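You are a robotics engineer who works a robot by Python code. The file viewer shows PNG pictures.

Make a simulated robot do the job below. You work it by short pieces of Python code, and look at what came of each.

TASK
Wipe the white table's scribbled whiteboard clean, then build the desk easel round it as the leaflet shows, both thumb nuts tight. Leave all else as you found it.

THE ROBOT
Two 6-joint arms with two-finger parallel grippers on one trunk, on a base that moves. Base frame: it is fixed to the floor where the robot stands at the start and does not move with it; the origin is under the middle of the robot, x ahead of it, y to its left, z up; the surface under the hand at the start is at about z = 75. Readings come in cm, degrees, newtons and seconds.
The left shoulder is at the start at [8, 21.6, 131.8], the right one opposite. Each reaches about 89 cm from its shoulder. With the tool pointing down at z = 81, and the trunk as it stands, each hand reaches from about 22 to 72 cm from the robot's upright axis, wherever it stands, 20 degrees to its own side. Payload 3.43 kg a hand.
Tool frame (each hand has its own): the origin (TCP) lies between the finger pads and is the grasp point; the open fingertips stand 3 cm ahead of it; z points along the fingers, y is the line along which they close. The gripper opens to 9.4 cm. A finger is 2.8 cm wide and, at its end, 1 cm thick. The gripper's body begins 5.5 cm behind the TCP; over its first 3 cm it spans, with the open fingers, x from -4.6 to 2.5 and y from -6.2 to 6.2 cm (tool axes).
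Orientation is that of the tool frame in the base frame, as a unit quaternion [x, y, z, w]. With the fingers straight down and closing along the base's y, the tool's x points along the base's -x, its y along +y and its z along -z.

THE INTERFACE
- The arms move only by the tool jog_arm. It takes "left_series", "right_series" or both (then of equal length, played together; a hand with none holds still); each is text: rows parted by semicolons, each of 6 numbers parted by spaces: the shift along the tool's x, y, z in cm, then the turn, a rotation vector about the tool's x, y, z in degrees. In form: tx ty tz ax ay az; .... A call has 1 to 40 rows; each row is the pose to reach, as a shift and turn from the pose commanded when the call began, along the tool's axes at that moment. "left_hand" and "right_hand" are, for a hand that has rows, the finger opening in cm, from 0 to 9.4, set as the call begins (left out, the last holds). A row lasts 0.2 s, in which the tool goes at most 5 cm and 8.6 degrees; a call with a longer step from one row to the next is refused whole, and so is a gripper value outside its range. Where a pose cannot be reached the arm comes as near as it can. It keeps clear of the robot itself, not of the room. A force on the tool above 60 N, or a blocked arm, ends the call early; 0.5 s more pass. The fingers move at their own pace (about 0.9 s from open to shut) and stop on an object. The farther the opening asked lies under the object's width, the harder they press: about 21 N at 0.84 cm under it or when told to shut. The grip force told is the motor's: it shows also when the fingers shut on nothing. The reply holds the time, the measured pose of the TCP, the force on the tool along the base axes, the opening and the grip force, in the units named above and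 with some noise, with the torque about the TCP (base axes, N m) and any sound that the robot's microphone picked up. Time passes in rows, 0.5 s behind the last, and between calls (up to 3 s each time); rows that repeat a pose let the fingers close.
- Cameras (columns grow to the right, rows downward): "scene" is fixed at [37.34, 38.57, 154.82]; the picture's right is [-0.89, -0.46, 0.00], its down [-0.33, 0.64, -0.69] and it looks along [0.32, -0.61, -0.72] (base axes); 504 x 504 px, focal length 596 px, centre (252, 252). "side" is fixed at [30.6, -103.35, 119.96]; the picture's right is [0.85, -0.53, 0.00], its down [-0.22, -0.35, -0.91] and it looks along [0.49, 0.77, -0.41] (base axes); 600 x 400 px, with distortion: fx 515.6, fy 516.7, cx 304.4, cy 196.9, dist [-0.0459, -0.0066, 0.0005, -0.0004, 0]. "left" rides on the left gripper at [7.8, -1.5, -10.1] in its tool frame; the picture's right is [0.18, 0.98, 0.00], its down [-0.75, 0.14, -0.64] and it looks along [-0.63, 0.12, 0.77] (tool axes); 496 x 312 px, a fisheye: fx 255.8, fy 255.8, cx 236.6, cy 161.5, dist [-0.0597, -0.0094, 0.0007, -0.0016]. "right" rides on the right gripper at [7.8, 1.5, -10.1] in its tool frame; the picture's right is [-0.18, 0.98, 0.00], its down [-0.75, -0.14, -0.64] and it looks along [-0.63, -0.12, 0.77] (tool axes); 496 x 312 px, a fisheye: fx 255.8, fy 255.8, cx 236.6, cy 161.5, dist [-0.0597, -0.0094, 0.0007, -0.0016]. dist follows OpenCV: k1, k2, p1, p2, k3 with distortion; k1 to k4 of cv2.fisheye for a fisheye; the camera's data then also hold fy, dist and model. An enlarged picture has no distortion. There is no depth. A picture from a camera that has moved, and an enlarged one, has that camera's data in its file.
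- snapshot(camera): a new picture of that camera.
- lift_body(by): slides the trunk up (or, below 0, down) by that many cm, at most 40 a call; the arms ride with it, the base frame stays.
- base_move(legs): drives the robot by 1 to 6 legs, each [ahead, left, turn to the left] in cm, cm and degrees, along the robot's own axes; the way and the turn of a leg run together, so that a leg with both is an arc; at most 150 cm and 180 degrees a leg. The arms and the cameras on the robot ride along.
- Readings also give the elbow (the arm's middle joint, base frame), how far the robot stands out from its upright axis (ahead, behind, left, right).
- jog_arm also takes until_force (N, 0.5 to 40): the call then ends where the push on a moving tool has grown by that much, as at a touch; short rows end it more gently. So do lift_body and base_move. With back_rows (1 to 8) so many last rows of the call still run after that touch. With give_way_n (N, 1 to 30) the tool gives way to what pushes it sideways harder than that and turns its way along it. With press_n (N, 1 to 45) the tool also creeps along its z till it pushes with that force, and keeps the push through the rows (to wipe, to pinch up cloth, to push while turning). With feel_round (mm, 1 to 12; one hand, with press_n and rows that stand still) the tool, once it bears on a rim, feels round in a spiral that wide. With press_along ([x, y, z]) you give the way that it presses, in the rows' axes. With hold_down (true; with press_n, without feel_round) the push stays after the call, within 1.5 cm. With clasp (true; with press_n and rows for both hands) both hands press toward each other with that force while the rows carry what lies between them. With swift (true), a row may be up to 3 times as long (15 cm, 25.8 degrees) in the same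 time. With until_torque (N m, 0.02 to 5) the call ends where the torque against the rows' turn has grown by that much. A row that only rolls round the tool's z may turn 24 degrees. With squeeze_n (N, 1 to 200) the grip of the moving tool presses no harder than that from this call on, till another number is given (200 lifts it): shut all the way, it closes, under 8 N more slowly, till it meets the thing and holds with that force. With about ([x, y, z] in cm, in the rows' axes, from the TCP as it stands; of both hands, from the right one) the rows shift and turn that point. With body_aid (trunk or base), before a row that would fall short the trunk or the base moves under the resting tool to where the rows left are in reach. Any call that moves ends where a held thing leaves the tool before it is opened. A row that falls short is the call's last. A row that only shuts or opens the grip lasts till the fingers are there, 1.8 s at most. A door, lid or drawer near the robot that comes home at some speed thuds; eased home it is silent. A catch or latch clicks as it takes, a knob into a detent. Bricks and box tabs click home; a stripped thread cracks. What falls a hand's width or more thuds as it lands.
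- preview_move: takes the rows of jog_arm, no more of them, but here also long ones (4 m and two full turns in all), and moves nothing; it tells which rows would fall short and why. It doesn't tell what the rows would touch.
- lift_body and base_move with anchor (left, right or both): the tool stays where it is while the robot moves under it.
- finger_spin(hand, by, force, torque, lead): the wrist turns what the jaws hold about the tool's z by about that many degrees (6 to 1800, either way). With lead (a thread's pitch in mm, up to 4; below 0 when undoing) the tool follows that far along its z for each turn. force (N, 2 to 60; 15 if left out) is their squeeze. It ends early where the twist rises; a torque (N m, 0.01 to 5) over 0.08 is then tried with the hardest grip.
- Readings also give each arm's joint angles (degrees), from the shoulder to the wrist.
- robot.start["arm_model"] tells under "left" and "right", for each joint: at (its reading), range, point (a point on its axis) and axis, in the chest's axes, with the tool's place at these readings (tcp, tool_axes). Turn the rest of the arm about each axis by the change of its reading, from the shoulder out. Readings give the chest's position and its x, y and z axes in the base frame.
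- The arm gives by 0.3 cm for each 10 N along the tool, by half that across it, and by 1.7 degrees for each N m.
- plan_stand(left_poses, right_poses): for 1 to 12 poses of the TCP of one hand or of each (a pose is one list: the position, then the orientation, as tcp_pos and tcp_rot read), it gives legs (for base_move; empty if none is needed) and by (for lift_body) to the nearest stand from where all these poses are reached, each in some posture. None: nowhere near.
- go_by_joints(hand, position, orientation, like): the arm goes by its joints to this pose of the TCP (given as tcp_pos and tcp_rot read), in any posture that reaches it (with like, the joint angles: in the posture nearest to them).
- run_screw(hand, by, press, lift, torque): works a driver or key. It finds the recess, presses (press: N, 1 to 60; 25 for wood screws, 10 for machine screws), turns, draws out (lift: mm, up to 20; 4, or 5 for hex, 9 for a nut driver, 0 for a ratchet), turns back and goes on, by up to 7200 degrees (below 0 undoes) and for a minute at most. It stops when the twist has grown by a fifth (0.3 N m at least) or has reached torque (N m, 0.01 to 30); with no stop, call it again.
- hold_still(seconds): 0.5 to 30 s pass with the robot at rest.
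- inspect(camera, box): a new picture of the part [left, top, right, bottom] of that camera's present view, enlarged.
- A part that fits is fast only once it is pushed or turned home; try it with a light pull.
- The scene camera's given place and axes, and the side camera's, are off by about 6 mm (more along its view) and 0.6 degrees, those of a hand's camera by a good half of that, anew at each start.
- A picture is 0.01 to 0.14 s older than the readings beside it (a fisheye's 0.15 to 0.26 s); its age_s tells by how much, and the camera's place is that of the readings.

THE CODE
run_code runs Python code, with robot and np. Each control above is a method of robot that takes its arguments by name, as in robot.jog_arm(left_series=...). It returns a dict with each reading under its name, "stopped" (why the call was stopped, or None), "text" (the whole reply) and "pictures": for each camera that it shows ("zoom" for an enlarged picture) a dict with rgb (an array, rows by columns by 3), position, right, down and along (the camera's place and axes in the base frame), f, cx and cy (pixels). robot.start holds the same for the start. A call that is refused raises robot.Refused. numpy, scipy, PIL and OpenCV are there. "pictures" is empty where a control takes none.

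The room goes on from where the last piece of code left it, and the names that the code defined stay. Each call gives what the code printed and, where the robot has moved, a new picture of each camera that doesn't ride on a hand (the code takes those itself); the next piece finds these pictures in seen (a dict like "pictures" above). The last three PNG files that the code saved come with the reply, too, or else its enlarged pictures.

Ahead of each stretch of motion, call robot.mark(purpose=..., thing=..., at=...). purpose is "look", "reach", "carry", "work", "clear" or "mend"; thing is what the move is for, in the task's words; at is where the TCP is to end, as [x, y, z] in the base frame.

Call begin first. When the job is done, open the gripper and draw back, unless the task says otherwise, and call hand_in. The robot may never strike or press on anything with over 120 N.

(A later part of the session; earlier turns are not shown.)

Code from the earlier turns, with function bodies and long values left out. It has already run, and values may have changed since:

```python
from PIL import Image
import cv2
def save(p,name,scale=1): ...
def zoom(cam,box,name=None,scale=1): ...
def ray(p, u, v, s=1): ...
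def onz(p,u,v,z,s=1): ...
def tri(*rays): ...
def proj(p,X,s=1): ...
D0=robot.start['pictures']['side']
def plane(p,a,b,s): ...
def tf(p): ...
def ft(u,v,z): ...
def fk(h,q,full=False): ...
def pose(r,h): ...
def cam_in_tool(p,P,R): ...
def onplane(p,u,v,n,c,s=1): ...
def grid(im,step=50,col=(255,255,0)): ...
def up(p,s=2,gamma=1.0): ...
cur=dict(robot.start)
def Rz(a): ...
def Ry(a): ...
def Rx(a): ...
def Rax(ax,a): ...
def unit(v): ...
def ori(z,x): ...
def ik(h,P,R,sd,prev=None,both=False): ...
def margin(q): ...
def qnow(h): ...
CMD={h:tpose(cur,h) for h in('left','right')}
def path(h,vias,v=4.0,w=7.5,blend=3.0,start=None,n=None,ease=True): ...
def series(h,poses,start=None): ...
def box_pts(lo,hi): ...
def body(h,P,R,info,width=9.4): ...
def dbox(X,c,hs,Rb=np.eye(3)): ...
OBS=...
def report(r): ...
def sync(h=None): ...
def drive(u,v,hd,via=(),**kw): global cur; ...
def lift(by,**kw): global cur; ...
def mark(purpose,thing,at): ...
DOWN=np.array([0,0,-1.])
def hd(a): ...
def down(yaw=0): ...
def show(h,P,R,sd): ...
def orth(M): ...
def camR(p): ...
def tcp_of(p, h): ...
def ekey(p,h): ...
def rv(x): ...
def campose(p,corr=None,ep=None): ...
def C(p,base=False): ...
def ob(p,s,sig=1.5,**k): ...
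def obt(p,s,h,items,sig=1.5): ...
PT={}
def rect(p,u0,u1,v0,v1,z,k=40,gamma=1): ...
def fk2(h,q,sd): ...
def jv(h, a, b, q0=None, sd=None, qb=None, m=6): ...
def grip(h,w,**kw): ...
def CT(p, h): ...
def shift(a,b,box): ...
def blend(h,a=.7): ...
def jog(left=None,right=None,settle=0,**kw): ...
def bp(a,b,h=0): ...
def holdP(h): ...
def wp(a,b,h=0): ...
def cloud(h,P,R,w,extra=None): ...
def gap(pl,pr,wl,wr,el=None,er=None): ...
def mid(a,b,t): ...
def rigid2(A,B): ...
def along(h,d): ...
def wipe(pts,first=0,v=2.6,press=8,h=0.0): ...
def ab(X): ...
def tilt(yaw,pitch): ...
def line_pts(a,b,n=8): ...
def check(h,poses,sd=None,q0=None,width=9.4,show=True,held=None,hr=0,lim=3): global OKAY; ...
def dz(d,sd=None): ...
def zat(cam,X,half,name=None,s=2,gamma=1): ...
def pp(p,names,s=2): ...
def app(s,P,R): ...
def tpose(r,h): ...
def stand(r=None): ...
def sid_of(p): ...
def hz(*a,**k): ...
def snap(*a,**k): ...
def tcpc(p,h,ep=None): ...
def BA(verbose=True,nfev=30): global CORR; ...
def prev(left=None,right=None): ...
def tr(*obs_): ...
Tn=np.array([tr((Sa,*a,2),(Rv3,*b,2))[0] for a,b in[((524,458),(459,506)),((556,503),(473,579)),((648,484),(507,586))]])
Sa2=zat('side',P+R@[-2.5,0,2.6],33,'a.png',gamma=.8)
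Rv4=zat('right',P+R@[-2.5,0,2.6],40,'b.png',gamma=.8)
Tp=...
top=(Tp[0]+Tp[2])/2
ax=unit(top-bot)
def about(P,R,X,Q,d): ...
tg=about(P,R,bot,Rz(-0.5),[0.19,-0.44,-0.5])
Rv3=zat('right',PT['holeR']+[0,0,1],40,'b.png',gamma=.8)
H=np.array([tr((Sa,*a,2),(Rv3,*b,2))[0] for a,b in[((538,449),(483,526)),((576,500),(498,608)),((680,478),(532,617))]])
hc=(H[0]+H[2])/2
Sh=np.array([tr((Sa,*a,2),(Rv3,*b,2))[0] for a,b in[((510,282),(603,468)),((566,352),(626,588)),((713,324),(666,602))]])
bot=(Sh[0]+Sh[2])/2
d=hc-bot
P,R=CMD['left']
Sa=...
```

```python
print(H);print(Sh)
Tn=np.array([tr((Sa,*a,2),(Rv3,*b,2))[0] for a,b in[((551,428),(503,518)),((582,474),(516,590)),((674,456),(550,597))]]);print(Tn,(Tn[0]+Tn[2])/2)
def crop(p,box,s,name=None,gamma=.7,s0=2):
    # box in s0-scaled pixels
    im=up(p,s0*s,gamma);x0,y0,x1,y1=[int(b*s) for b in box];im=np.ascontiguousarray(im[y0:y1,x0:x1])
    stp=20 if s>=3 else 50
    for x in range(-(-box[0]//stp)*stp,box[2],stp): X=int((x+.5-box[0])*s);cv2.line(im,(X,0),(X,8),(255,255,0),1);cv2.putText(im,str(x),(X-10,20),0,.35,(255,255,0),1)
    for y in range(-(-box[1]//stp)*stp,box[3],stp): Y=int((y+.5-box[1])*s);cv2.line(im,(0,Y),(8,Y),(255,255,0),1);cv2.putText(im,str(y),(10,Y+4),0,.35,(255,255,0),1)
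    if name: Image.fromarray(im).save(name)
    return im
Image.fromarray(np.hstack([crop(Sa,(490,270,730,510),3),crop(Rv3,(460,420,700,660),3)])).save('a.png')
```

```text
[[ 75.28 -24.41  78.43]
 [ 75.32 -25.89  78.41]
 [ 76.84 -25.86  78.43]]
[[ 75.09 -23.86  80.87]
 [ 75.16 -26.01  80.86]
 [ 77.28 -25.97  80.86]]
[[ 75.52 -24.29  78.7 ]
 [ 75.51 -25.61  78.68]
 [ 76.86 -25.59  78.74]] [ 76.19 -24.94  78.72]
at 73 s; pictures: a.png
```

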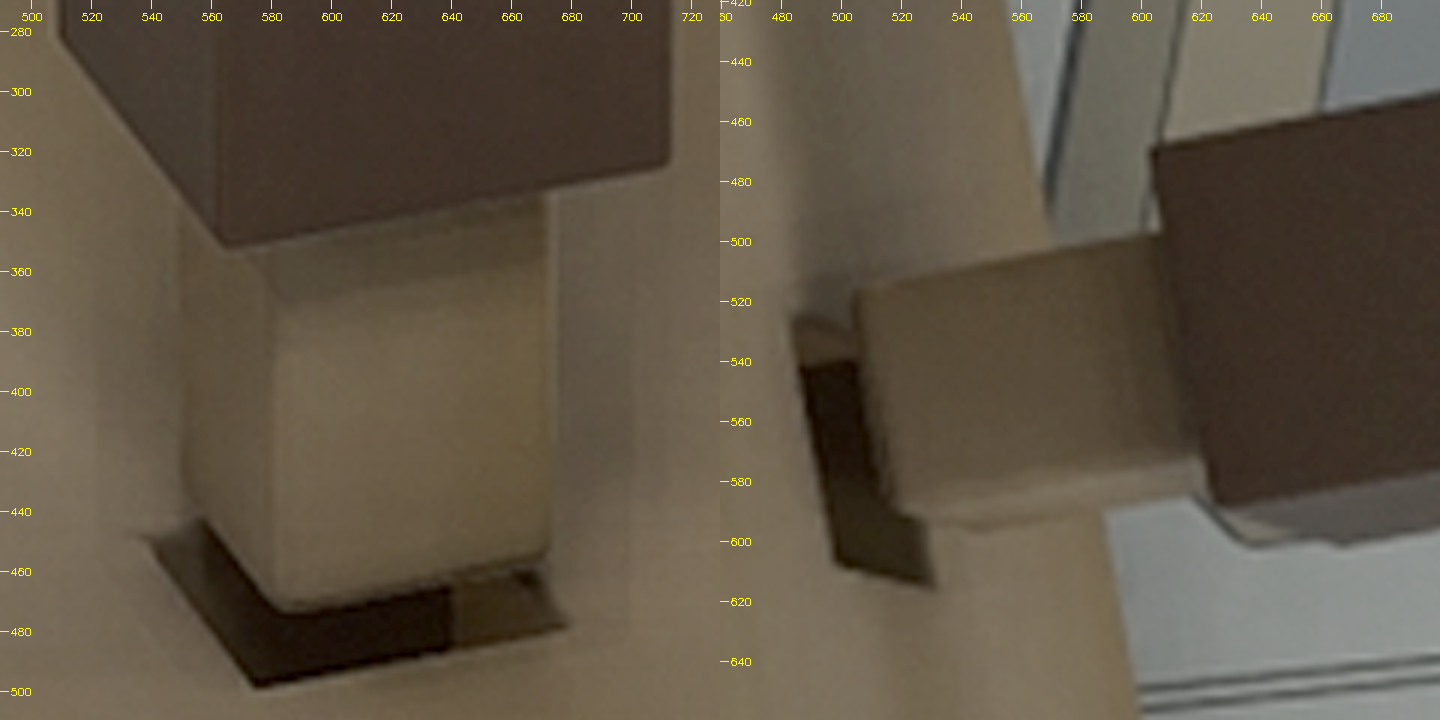

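```python
P,R=CMD['left'];Pm=tpose(cur,'left')[0]
P1=P+[-0.13,-0.2,-0.05];ps=[(P1,R),(P1,R)]+[(P1+[0,0,-k],R) for k in np.arange(0.2,2.9,0.2)]
mark('work','post',P+d)
r=jog(left=ps,until_force=5);print('went',CMD['left'][0]-Pm)
Sa=zat('side',PT['holeR']+[0,0,1],33,'a.png',gamma=.8);Rv3=zat('right',PT['holeR']+[0,0,1],40,'b.png',gamma=.8)
```

```text
t 75.1 stopped: stopped in row 7 (left hand): the force on the tool changed by as much as was asked; the commanded pose now lies on the row's line, as far along as the tool got
  left P [ 75.9  -23.06  92.38] err [-0.01  0.03  2.38] [ 0.1 -0.2  0. ] F [ 1.1 -0.6  0.3] T [-0.03 -0.09  0.05] w 2.14 g 21.2 q [ 19. -15. 106.  88. -52. -88.]
  right P [ 42.13 -35.78  96.05] err [ 0. -0. -0.] [0. 0. 0.] F [-0.1 -0.1  0.7] T [ 0.01 -0.03  0.02] w 9.4 g 0.1 q [  24.    2.   95.   93. -114.    8.]
  stand [ 32.15   7.99 -56.24 131.71] {"left joints allow a turn about the tool's z of": [80.0, -260.0], 'stopped in row 7 (left hand)': "the force on the tool changed by as much as was asked; the commanded pose now lies on the row's line, as far along as the tool got"}
went [-0.12 -0.14 -0.48]
at 75 s; pictures: scene, side, a.png, b.png
```

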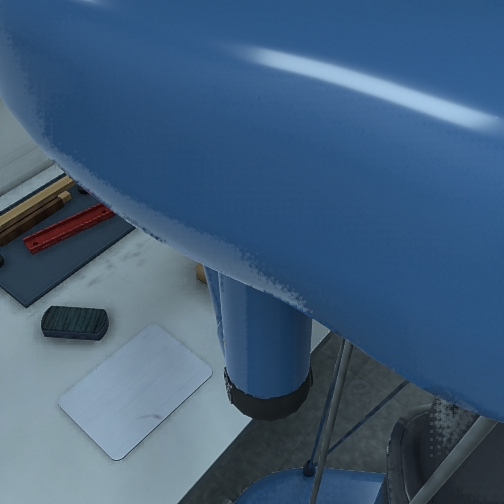

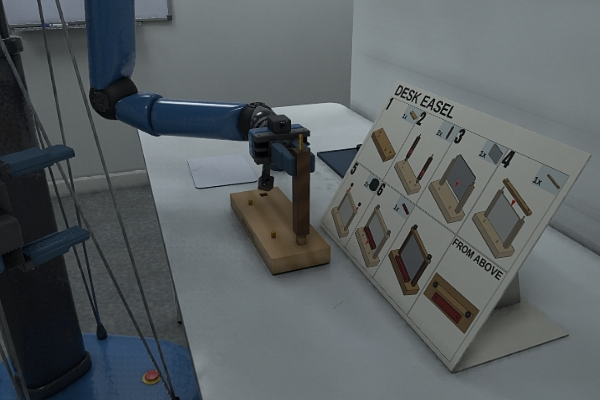

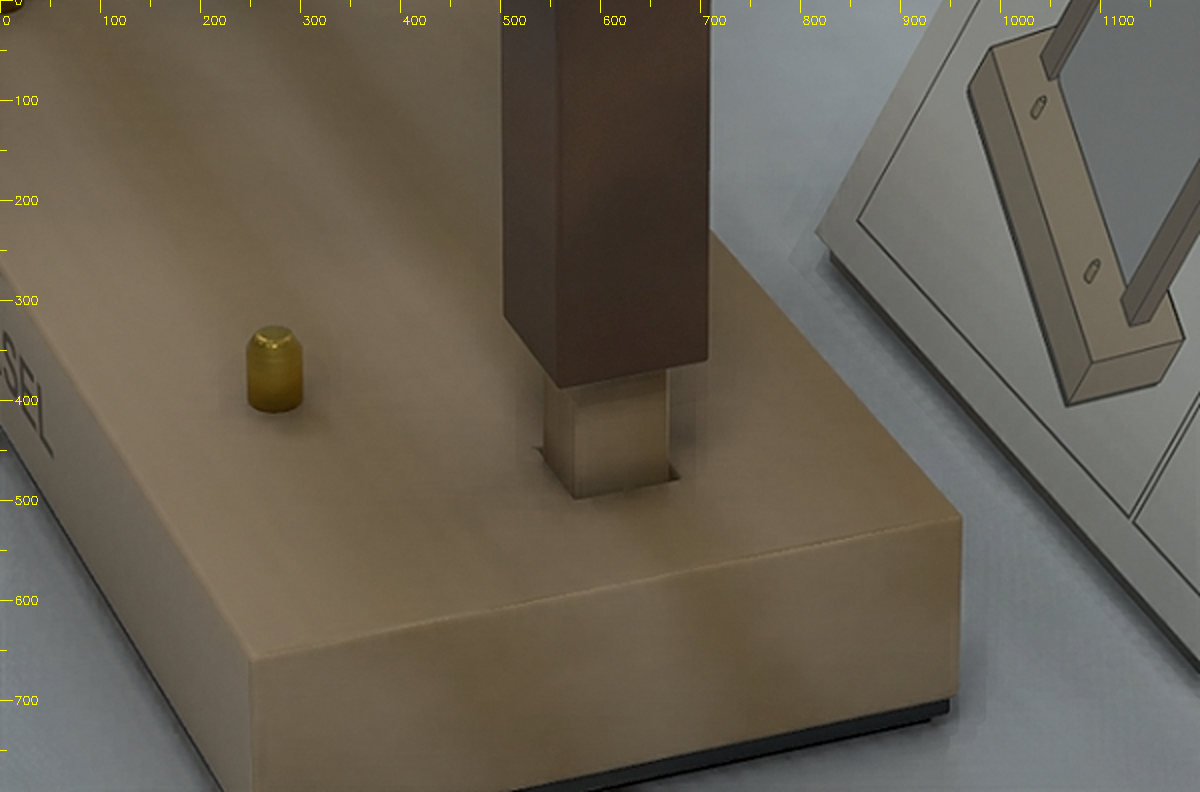

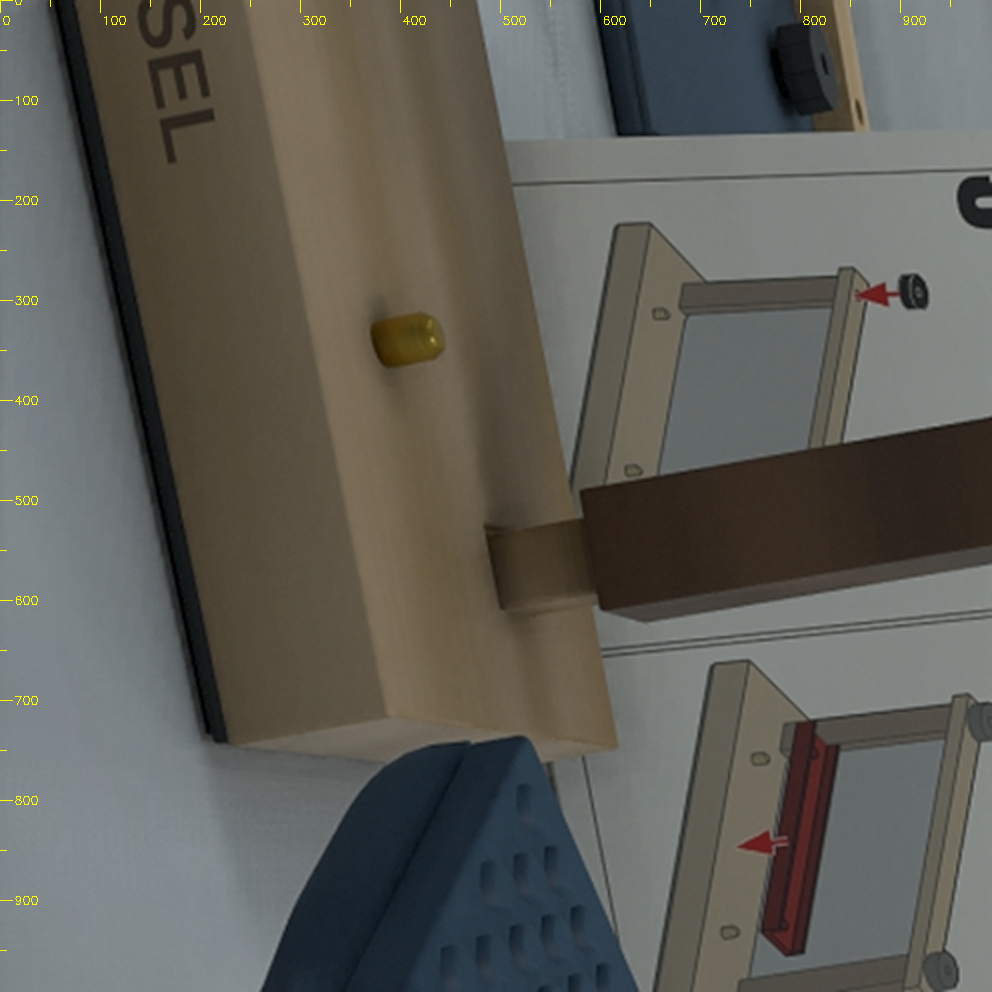

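```python
P,R=CMD['left'];Pm=P.copy()
r=jog(left=[(P+[0.05,0.02,0],R)]*9,press_n=15,press_along=along('left',DOWN));print('went',CMD['left'][0]-Pm)
Sa=zat('side',PT['holeR']+[0,0,1],33,'a.png',gamma=.8);Lp8=hz('left',[120,0,360,220],'b.png',gamma=.7)
```

```text
t 77.3 stopped: None
  left P [ 75.9  -23.12  90.46] err [-0.05 -0.08 -1.92] [-0.2  0.2 -0.4] F [ 1.1  1.  -1.8] T [ 0.08 -0.17  0.02] w 2.14 g 20.9 q [ 19. -14. 101.  92. -52. -93.]
  right P [ 42.15 -35.78  96.06] err [0.02 0.   0.01] [0. 0. 0.] F [-0.6 -0.7  0.2] T [ 0.01 -0.02 -0.01] w 9.4 g 0.0 q [  24.    2.   95.   93. -114.    8.]
  stand [ 32.17   7.98 -56.24 131.72] {'left_mean force': [1.18, 0.94, 5.86], 'right_mean force': [-0.01, -0.18, -0.2], "left joints allow a turn about the tool's z of": [80.0, -260.0]}
went [ 0.   -0.06 -1.92]
at 77 s; pictures: scene, side, a.png, b.png
```

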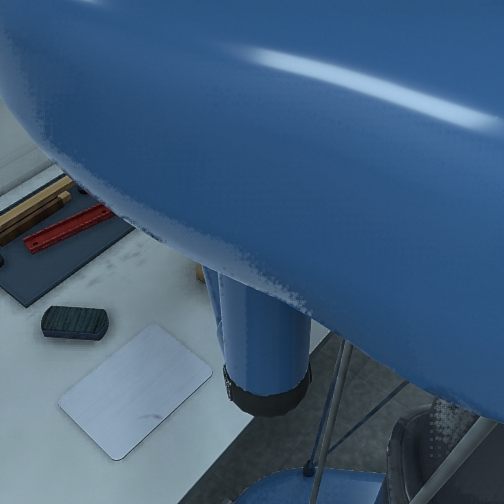

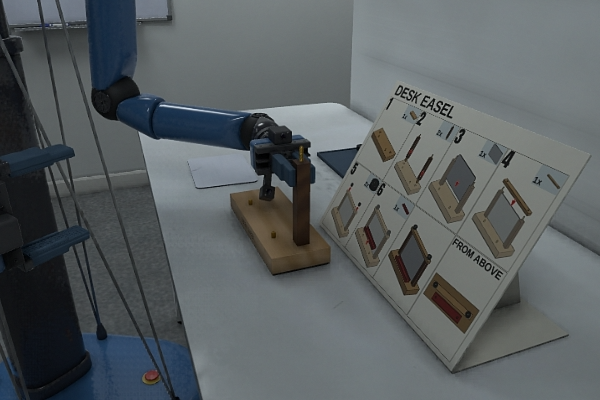

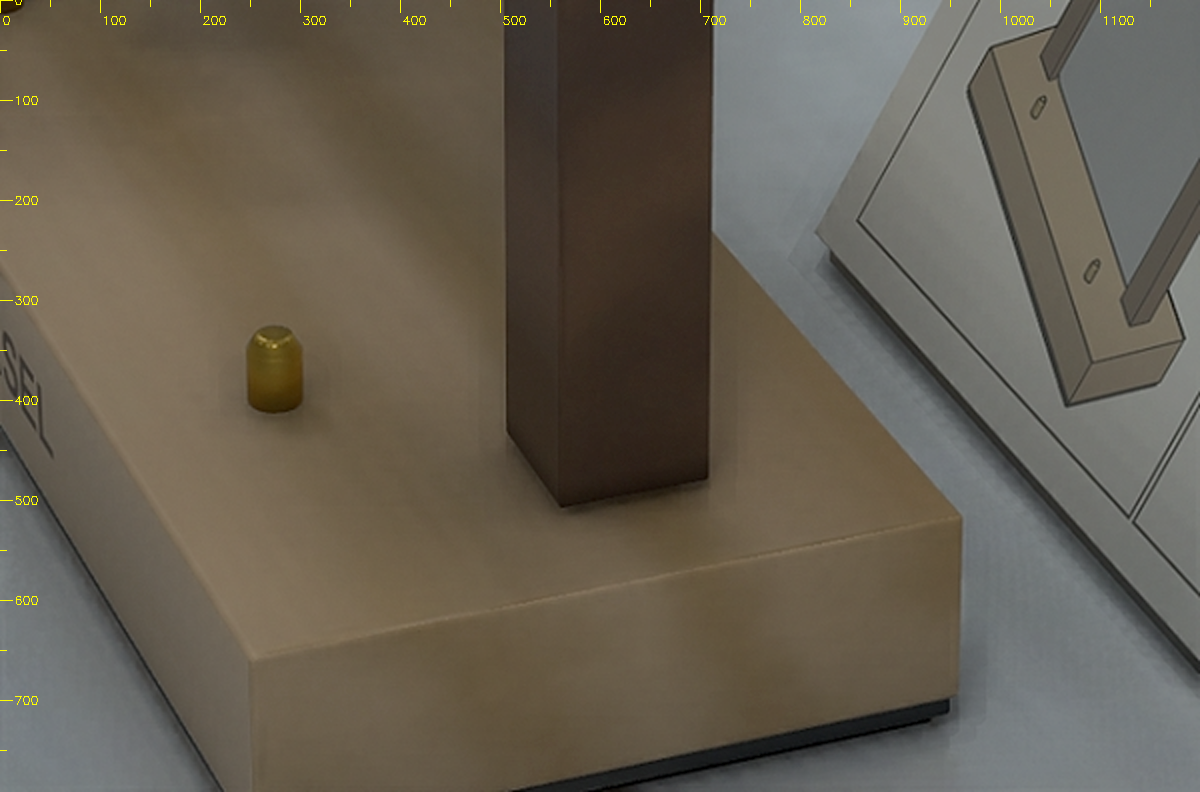

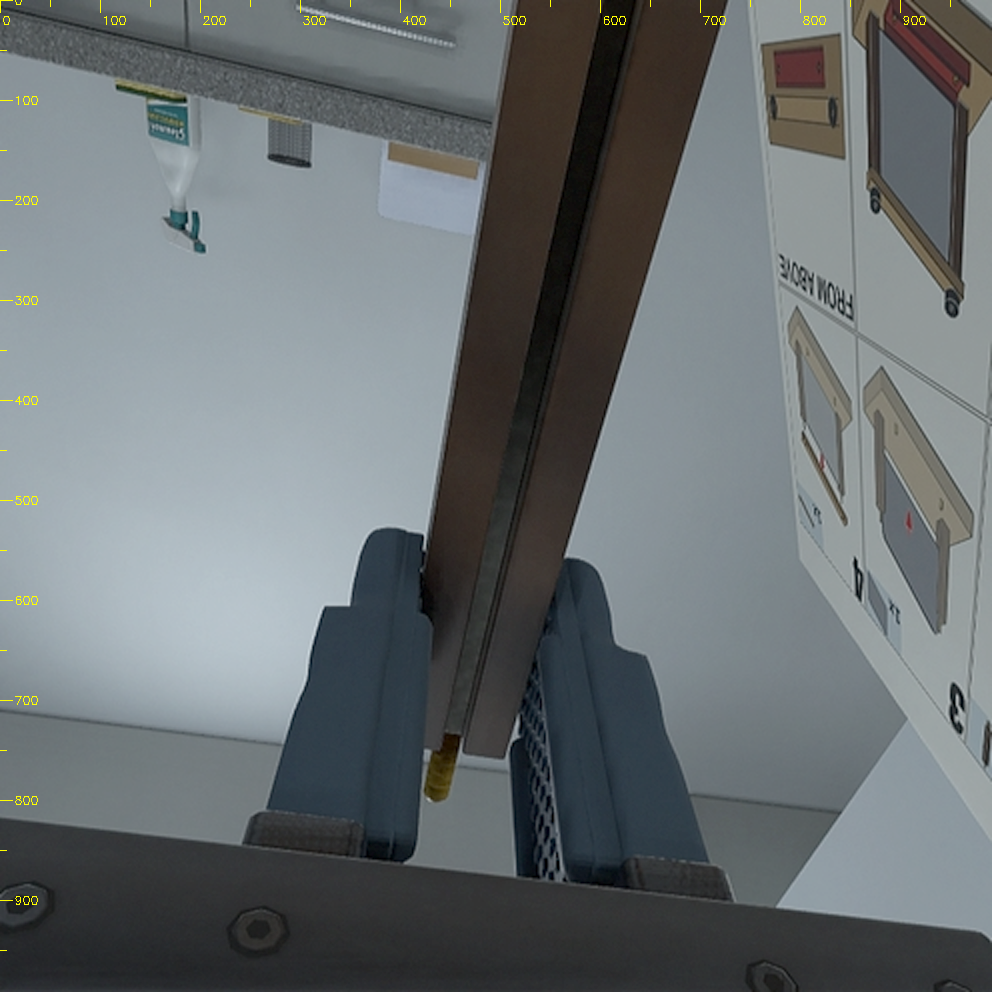

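```python
P,R=CMD['left'];Pm=P.copy()
r=jog(left=[(P,R)]*6,press_n=18,press_along=along('left',DOWN));print('went',CMD['left'][0]-Pm);print([l for l in r['text'].split('\n') if 'sound' in l or 'click' in l])
Sa=zat('side',PT['holeR']+[0,0,1],33,'a.png',gamma=.8);Rv3=zat('right',PT['holeR']+[0,0,1],40,'b.png',gamma=.8)
```

```text
t 78.7 stopped: None
  left P [ 75.98 -23.06  90.25] err [ 0.08  0.06 -0.21] [-1.4 -0.2  0.1] F [ 1.9  1.8 17.2] T [-0.37 -0.09  0.06] w 2.14 g 21.2 q [ 19. -14. 100.  94. -52. -96.]
  right P [ 42.   -35.66  96.15] err [-0.15  0.12  0.09] [-0.1 -0.  -0. ] F [ 0.2  0.1 -0.7] T [ 0.   -0.01 -0.02] w 9.4 g 0.1 q [  24.    2.   95.   93. -114.    8.]
  stand [ 31.94   8.23 -56.24 131.83] {'left_mean force': [1.68, 1.57, 14.05], 'right_mean force': [-0.07, 0.07, 0.04], "left joints allow a turn about the tool's z of": [70.0, -260.0]}
went [ 0.08  0.06 -0.21]
[]
at 79 s; pictures: scene, side, a.png, b.png
```

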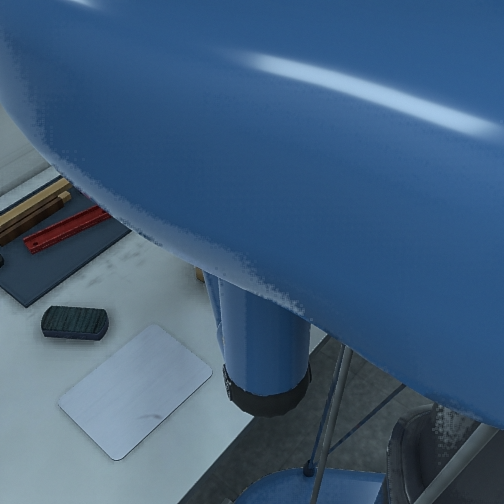

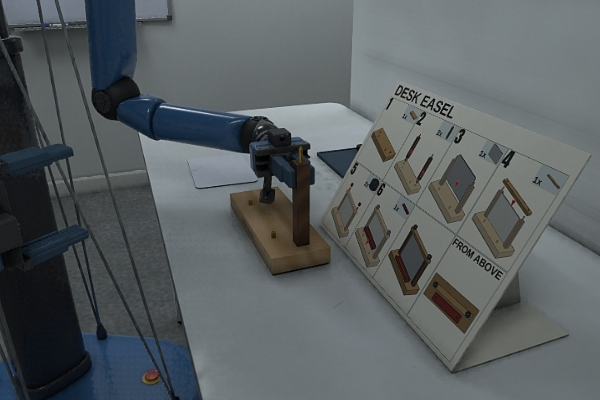

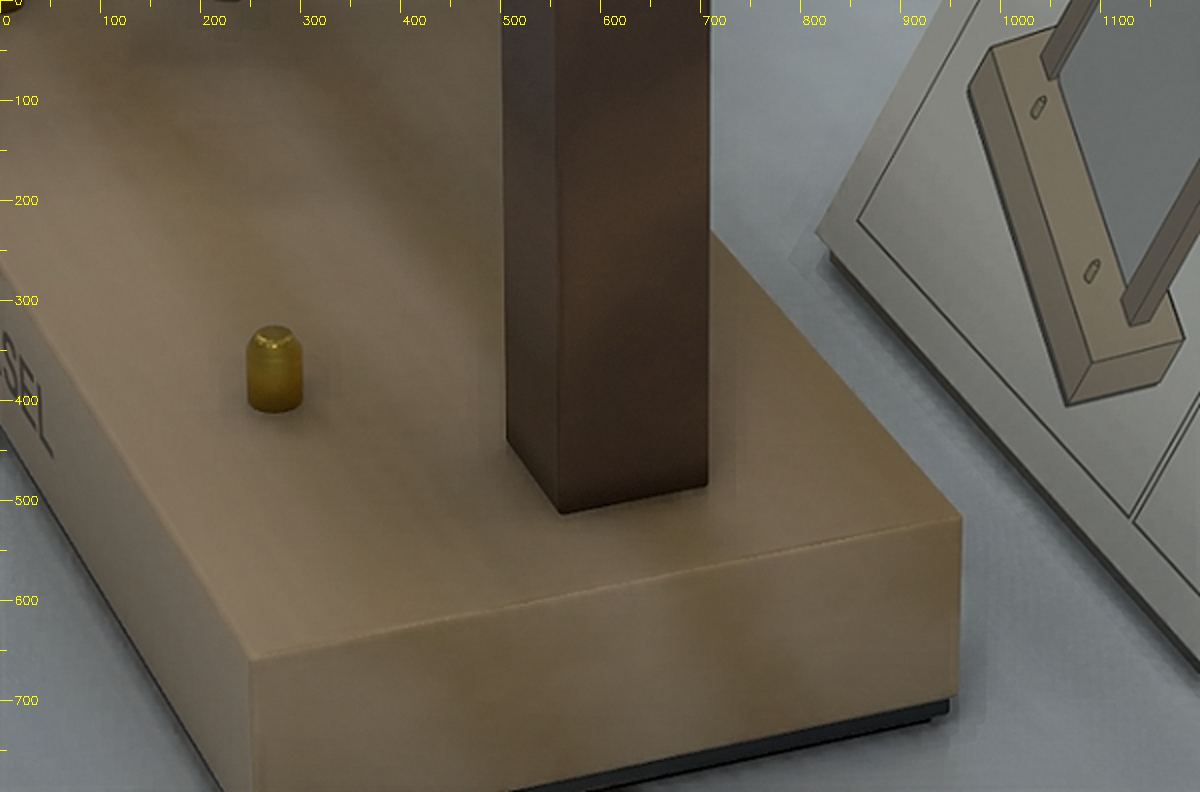

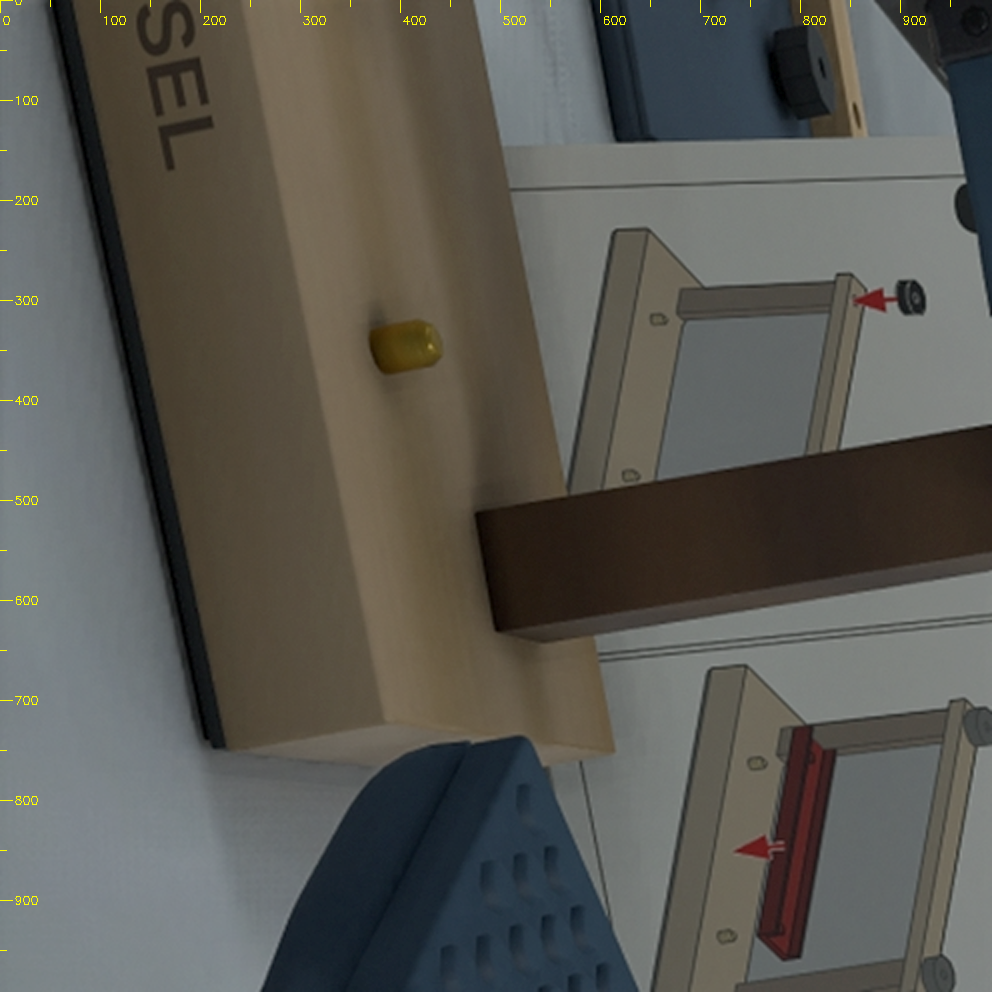

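```python
print([tr((Sa,*a,2),(Rv3,*b,2))[0] for a,b in[((507,438),(475,513)),((561,514),(495,630)),((708,485),(546,642))]])
P,R=CMD['left'];Pm=P.copy()
r=jog(left=[(P+[0,0,k],R) for k in(.3,.6,.85,1.0,1.0,1.0)]);print('went',tpose(cur,'left')[0]-Pm)
Sa=zat('side',PT['holeR']+[0,0,1],33,'a.png',gamma=.8)
```

```text
[array([ 74.89, -24.23,  78.55]), array([ 74.95, -26.33,  78.48]), array([ 77.08, -26.32,  78.54])]
t 80.0 stopped: None
  left P [ 75.87 -23.23  90.43] err [-0.12 -0.17 -0.82] [ 0.9  0.2 -0.1] F [ 2.3 -1.1 -1.4] T [-0.18 -0.18  0.05] w 2.14 g 21.0 q [ 19. -14. 101.  92. -52. -94.]
  right P [ 42.11 -35.82  96.02] err [ 0.11 -0.16 -0.13] [0.1 0.  0. ] F [ 0.  -0.2  0. ] T [ 0.03  0.04 -0.01] w 9.4 g 0.1 q [  24.    2.   95.   93. -114.    8.]
  stand [ 32.05   7.95 -56.24 131.75] {'left_mean force': [0.82, -1.77, -2.12], 'right_mean force': [-0.11, 0.12, 0.36], "left joints allow a turn about the tool's z of": [80.0, -260.0]}
went [-0.12 -0.17  0.18]
at 80 s; pictures: scene, side, a.png
```

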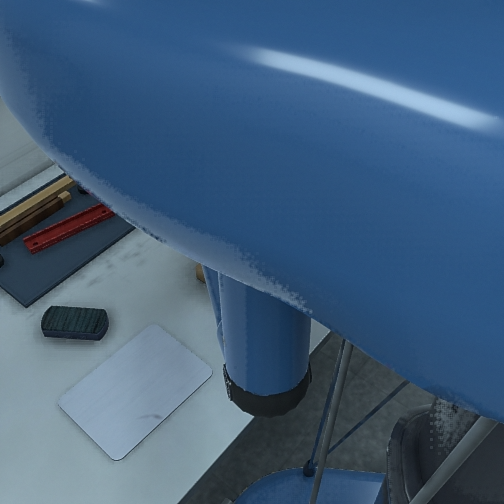

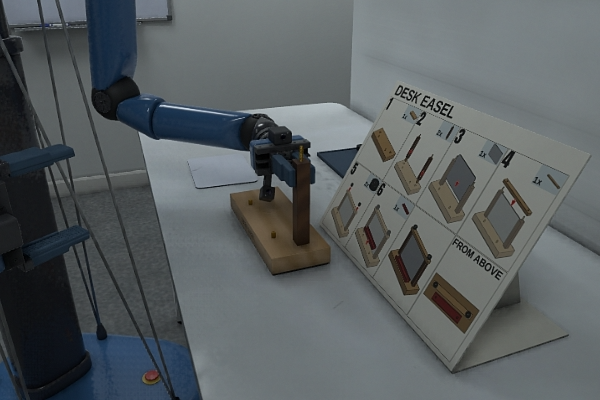

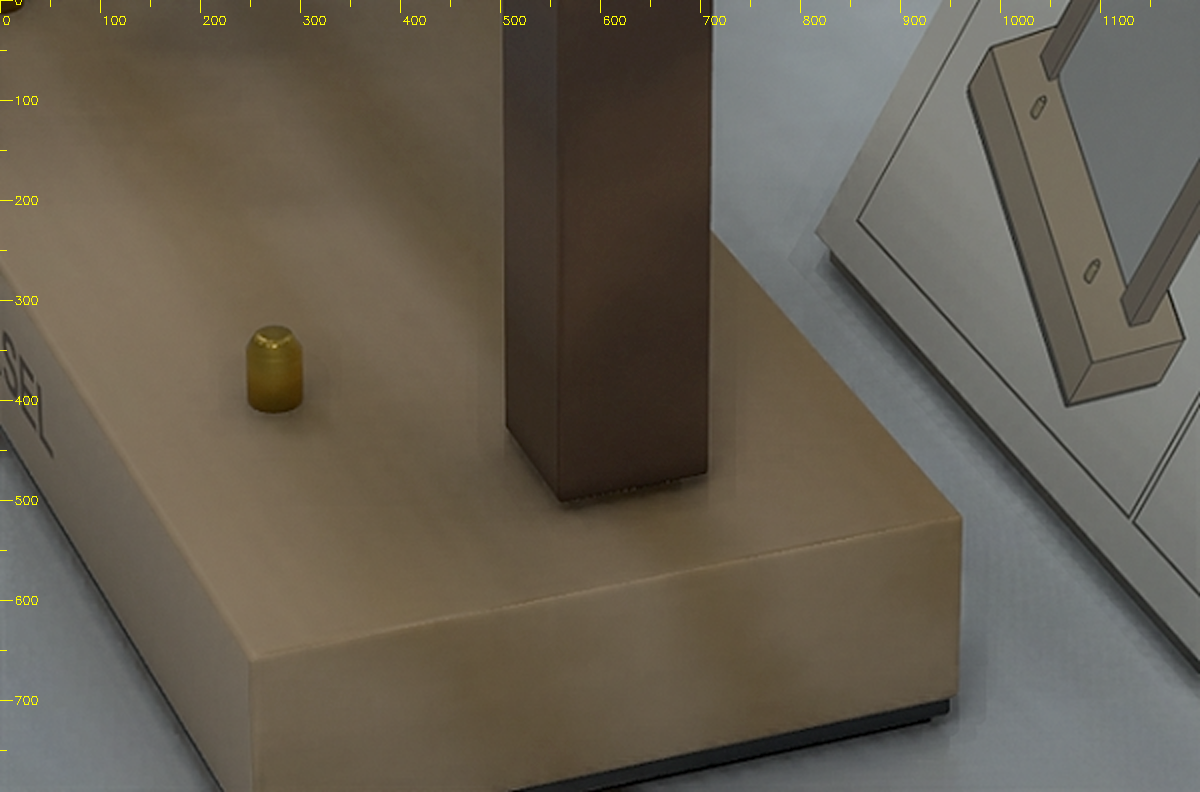

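```python
sync('left');P,R=CMD['left'];Pm=P.copy();P=P+[0.08,0,0]
r=jog(left=[(P+[0,0,-k],R) for k in(.3,.6,.9,1.2,1.4,1.55,1.55,1.55)]);print('went',tpose(cur,'left')[0]-Pm);print([l for l in r['text'].split('\n') if 'sound' in l or 'click' in l or 'heard' in l])
Sa=zat('side',PT['holeR']+[0,0,1],33,'a.png',gamma=.8);Lp9=hz('left',[120,0,360,220],'b.png',gamma=.7)
```

```text
t 81.7 stopped: None
  left P [ 76.06 -23.11  89.78] err [0.12 0.12 0.9 ] [-1. -0. -0.] F [ 1.   2.2 17.8] T [-0.32 -0.07 -0.02] w 2.14 g 20.7 q [ 20. -13.  98.  95. -52. -97.]
  right P [ 41.94 -35.66  96.2 ] err [-0.14  0.11  0.14] [-0.1 -0.  -0. ] F [-0.1 -0.3 -0.4] T [0.01 0.   0.01] w 9.4 g 0.0 q [  24.    2.   95.   93. -114.    8.]
  stand [ 31.85   8.22 -56.24 131.67] {'left_mean force': [1.02, 2.08, 17.71], 'right_mean force': [-0.56, -0.17, -0.29], "left joints allow a turn about the tool's z of": [70.0, -270.0]}
went [ 0.2   0.12 -0.65]
[]
at 82 s; pictures: scene, side, a.png, b.png
```

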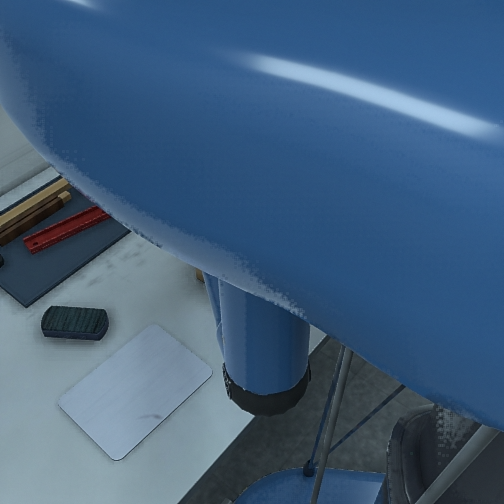

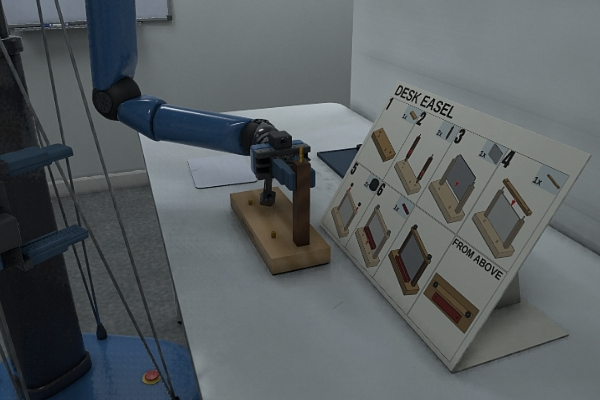

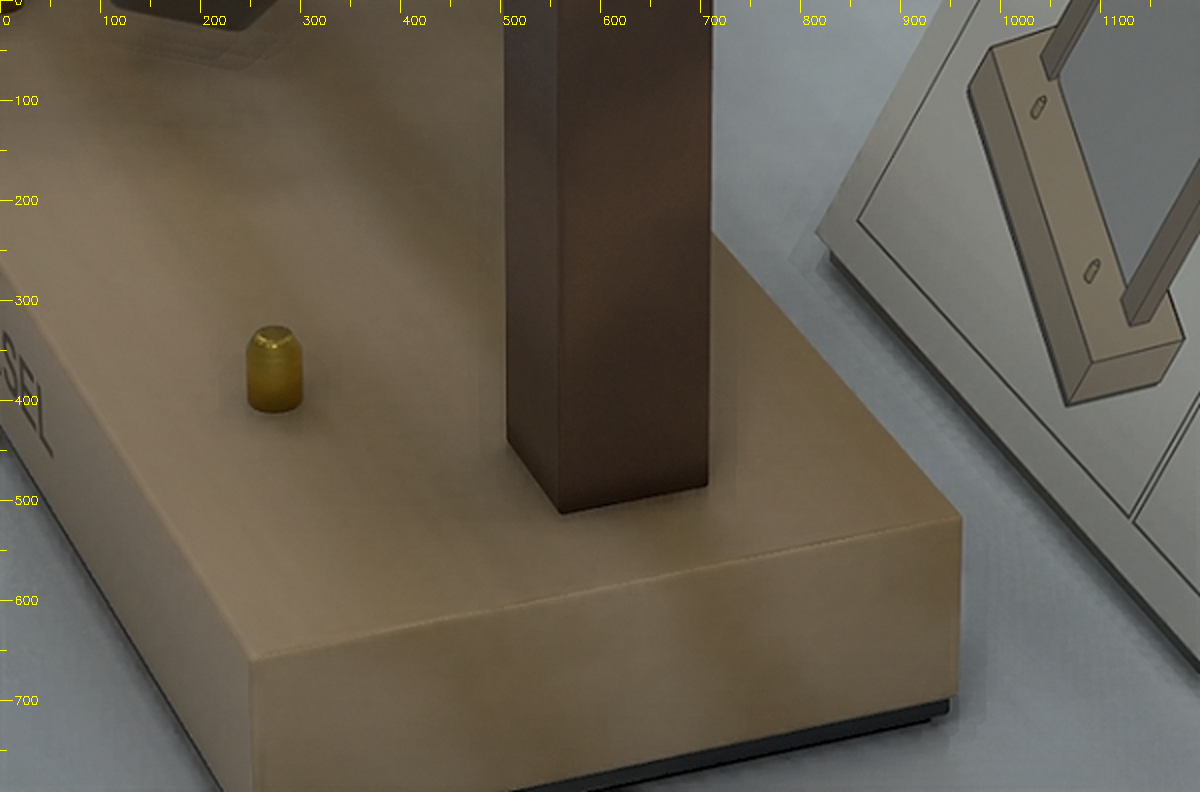

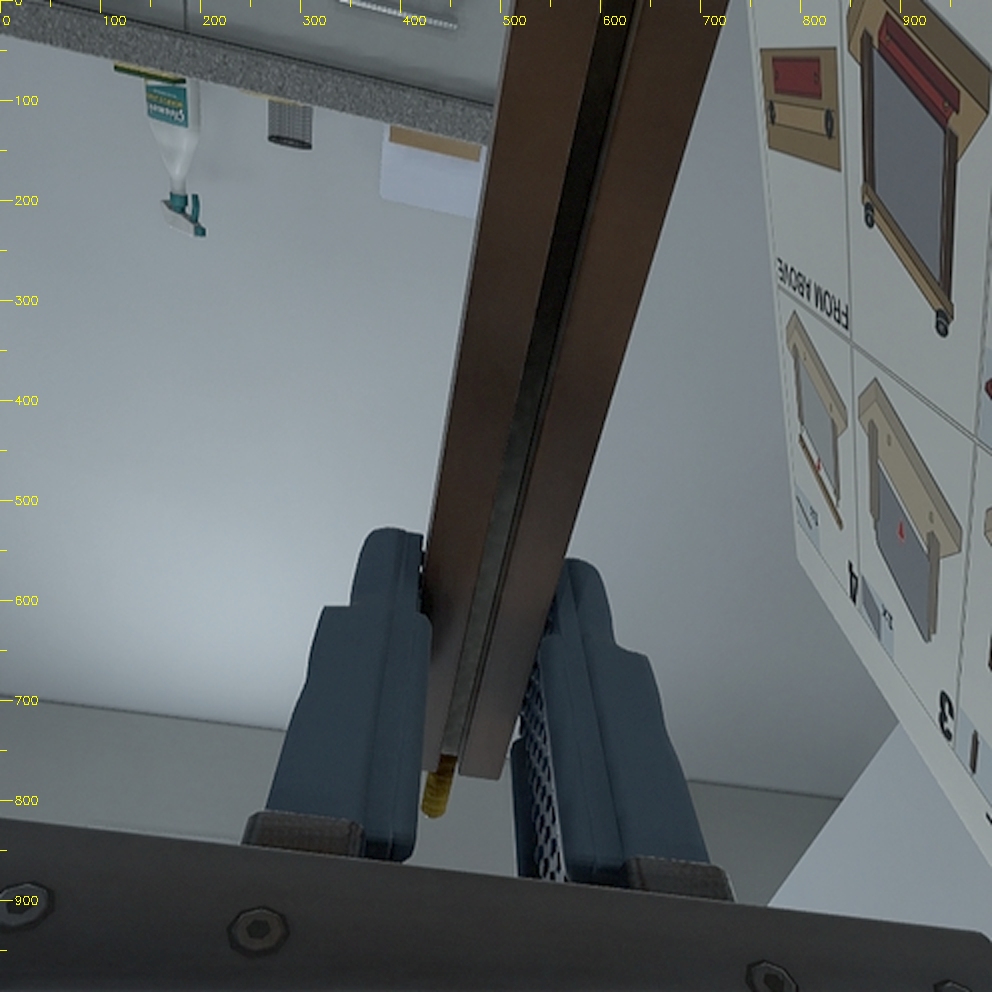

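```python
sync('left');P,R=CMD['left']
r=jog(left=[(P+[0,0,.45],R),(P+[0,0,.85],R)]);sync('left')
OBS['postR']=(np.array([76.07,-25.1,86.7]),np.array([1.1,1.1,8.4]),Rz(1.7))
s45=np.sqrt(.5);RB=Rz(-0.3)@ori([0,-s45,-s45],[0,-s45,s45]);PB=np.array([112.8,10.1,79.0])
P,R=CMD['left']
pl=[CMD['left']]*2+path('left',[(P+[0.5,3,3],R),(np.array([92,-2,97.]),mid((P,R),(P,RB),.4)[1]),(PB+[0,0,13],RB)],blend=2)
q=check('left',pl,width=5);check('left',[(PB+[0,0,3],RB),(PB,RB)],sd=dz(-10),q0=q,width=2.7)
prev(pl)
```

```text
t 82.4 stopped: None
  left P [ 76.06 -23.16  89.71] err [ 0.   -0.05 -0.92] [0.9 0.2 0.1] F [ 0.7 -2.3 -0.3] T [-0.25 -0.07  0.03] w 2.14 g 20.7 q [ 20. -14. 100.  93. -52. -95.]
  right P [ 42.01 -35.91  96.08] err [ 0.02 -0.22 -0.08] [ 0.1  0.1 -0.1] F [-0.2  0.1  0.4] T [-0.01 -0.    0.01] w 9.4 g 0.1 q [  24.    2.   95.   93. -114.    8.]
  stand [ 32.13   7.9  -56.24 131.74] {"left joints allow a turn about the tool's z of": [70.0, -260.0]}
left rows 29 margin 13.5 reach 3.8 maxstep [5. 5. 9. 3. 4. 9.]
  qmin [  19.  -17.   51.   45. -102.  -95.] qmax [ 67.  43. 117.  93. -52.  85.] qend [  67.   43.   51.   45. -101.   85.]
  near {('fing', 'postR'): (1.1, 3), ('cam', 'base'): (0.3, 1)}
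left rows 2 margin 14.1 reach 2.5 maxstep [0. 1. 7. 1. 4. 4.]
  qmin [  67.   43.   44.   44. -101.   81.] qmax [ 67.  44.  51.  45. -97.  85.] qend [ 67.  44.  44.  44. -97.  81.]
  near {('fing', 'tray'): (-0.9, 1), ('fing', 'table'): (0.9, 1), ('body', 'tray'): (2.9, 1)}
preview: left hand would fall short: row 6, 7, 8, 9, 10, 11, 12, 13, 14, 15, 16, 17, 18, 19, 20, 21, 22, 23, 24, 25, 26, 27, 28, 29 (row 6: the arm would meet the robot's body; short by 1.9 cm and 6.0 degrees; another posture of the arm reaches the last pose; with body_aid the robot looks for a place from which the rows are in reach)
at 82 s; pictures: scene, side
```

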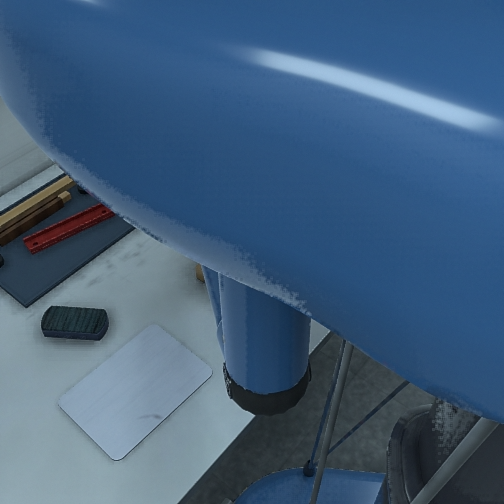

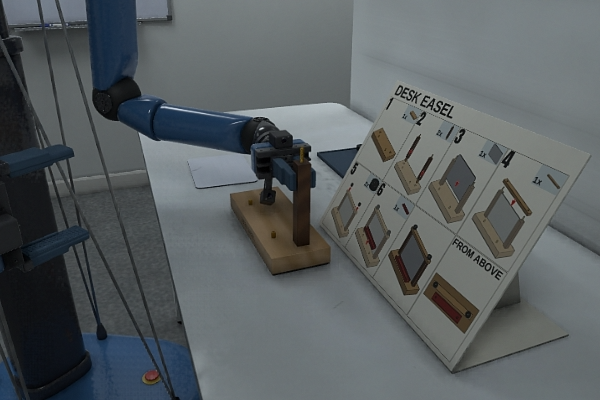

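```python
_margin=margin
def margin(q): return min(_margin(q),q[1]-np.interp(q[0],[-20,5,20,30,45,60],[-32,-38,-26,-18.5,-13,-12.5]))
P,R=CMD['left'];a=(P+[0.5,2.8,2],R);sd=stand()
qa=ik('left',*a,sd,qnow('left'))[0];qg=ik('left',PB+[0,0,13],RB,sd,np.array([67,43,51,45,-101,85.]))[0]
qm=np.array([42,-8,108,80,-72,-62.])
vs=[a,fk2('left',(qa+qm)/2,sd),fk2('left',qm,sd)]+[fk2('left',qm+(qg-qm)*t,sd) for t in(.2,.4,.6,.8)]+[(PB+[0,0,13],RB)]
pl=[CMD['left']]*2+path('left',vs,blend=1.5)
q=check('left',pl,width=5,lim=4);print(np.array([p[0] for p in pl[::3]]).round(0))
if prev(pl) and OKAY:
    mark('reach','post',PB)
    r=jog(left=pl,lw=4.6)
    r=lift(-10)
    Sa=zat('side',PT['holeR']+[0,0,8],55,'b.png',gamma=.8)
```

```text
left rows 30 margin 5.0 reach 3.8 maxstep [ 6.  3.  4.  4.  5. 10.]
  qmin [  19.  -15.   51.   45. -101.  -95.] qmax [ 67.  43. 108.  93. -52.  85.] qend [  67.   43.   51.   45. -101.   85.]
  near {('fing', 'postR'): (1.0, 3), ('cam', 'table'): (3.6, 1), ('cam', 'base'): (0.3, 1), ('fing', 'leaf'): (-0.3, 8)}
[[ 76. -23.  90.]
 [ 77. -20.  92.]
 [ 87. -14.  95.]
 [ 92. -13.  92.]
 [ 97. -11.  91.]
 [101.  -8.  90.]
 [105.  -4.  89.]
 [108.  -0.  90.]
 [110.   4.  90.]
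 [112.   8.  92.]]
preview: every row is in reach
t 89.3 stopped: None
  left P [112.53  10.15  92.27] err [-0.27  0.05  0.27] [ 0.2 -0.2  0.3] F [ 0.6 -0.6 -0.9] T [ 0.02 -0.03  0.01] w 4.68 g 0.1 q [  67.   43.   52.   45. -102.   86.]
  right P [ 42.02 -35.87  96.1 ] err [ 0.02 -0.02 -0.  ] [ 0.  -0.   0.1] F [0.3 0.3 0.6] T [-0.02  0.03  0.  ] w 9.4 g 0.0 q [  24.    2.   95.   93. -114.    8.]
  stand [ 32.13   7.94 -56.24 131.77] {"left joints allow a turn about the tool's z of": [250.0, -80.0]}
t 91.0 stopped: None
  left P [112.74  10.25  82.47] err [0. 0. 0.] [0. 0. 0.] F [-0.6  0.6  0.4] T [0.02 0.04 0.02] w 4.68 g 0.1 q [  67.   43.   52.   45. -101.   86.]
  right P [ 42.13 -35.84  86.05] err [0. 0. 0.] [0. 0. 0.] F [ 0.8 -0.3  0.2] T [ 0.   -0.02 -0.01] w 9.4 g 0.1 q [  24.    2.   95.   93. -114.    8.]
  stand [ 32.18   7.92 -56.24 121.87] {}
at 91 s; pictures: scene, side, b.png
```

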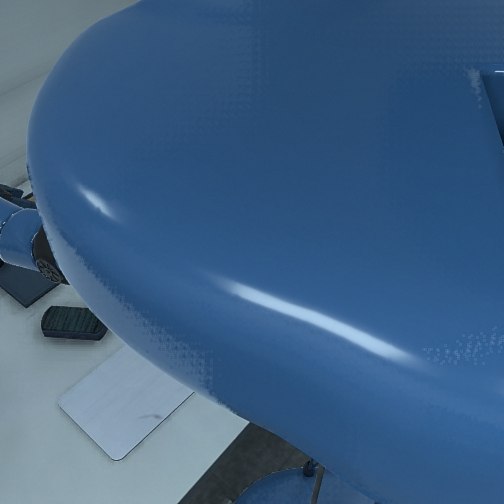

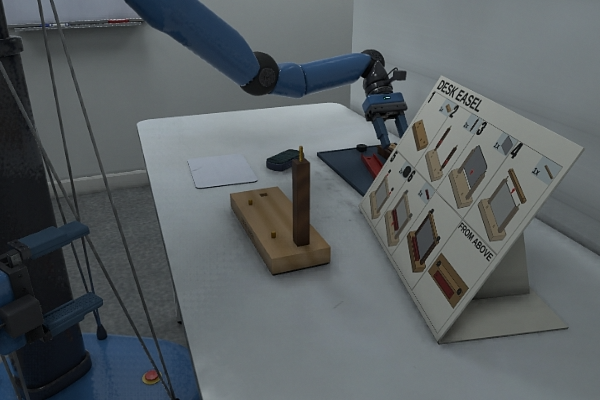

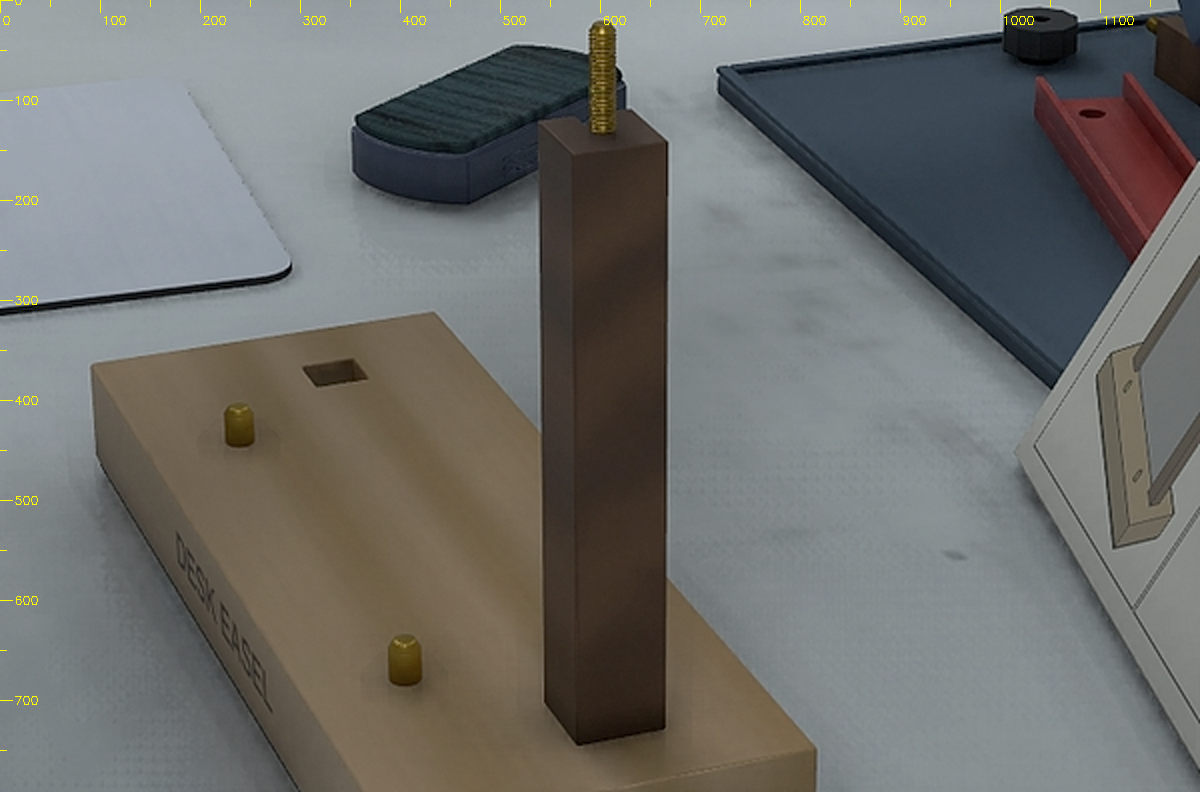

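```python
D1=snap('side');D0['cam']='side';D0['tcp']=D1['tcp']
cs0=C(D0);cs1=C(D1)
old=np.array([onz(cs0,*uv,75.1) for uv in[(321,223.5),(453,372),(570,337)]]);newp=np.array([onz(cs1,*uv,75.1) for uv in[(360,208),(440,343),(568,327)]])
print(old,newp,rigid2(old,newp))
Lf1=hz('side',[330,60,600,380],'a.png',1.8)
Lf2=hz('left',[60,0,430,260],'b.png',gamma=.8)
Lf3=hz('right',[150,0,400,160],'c.png',gamma=.8)
```

```text
[[ 84.04 -13.86  75.1 ]
 [ 84.8  -56.22  75.1 ]
 [103.41 -56.32  75.1 ]] [[ 94.   -10.21  75.1 ]
 [ 86.28 -51.08  75.1 ]
 [104.78 -54.58  75.1 ]] (np.float64(-11.188947295998382), array([14.17, 20.32]), np.float64(0.6268801838385549))
at 91 s; pictures: a.png, b.png, c.png
```

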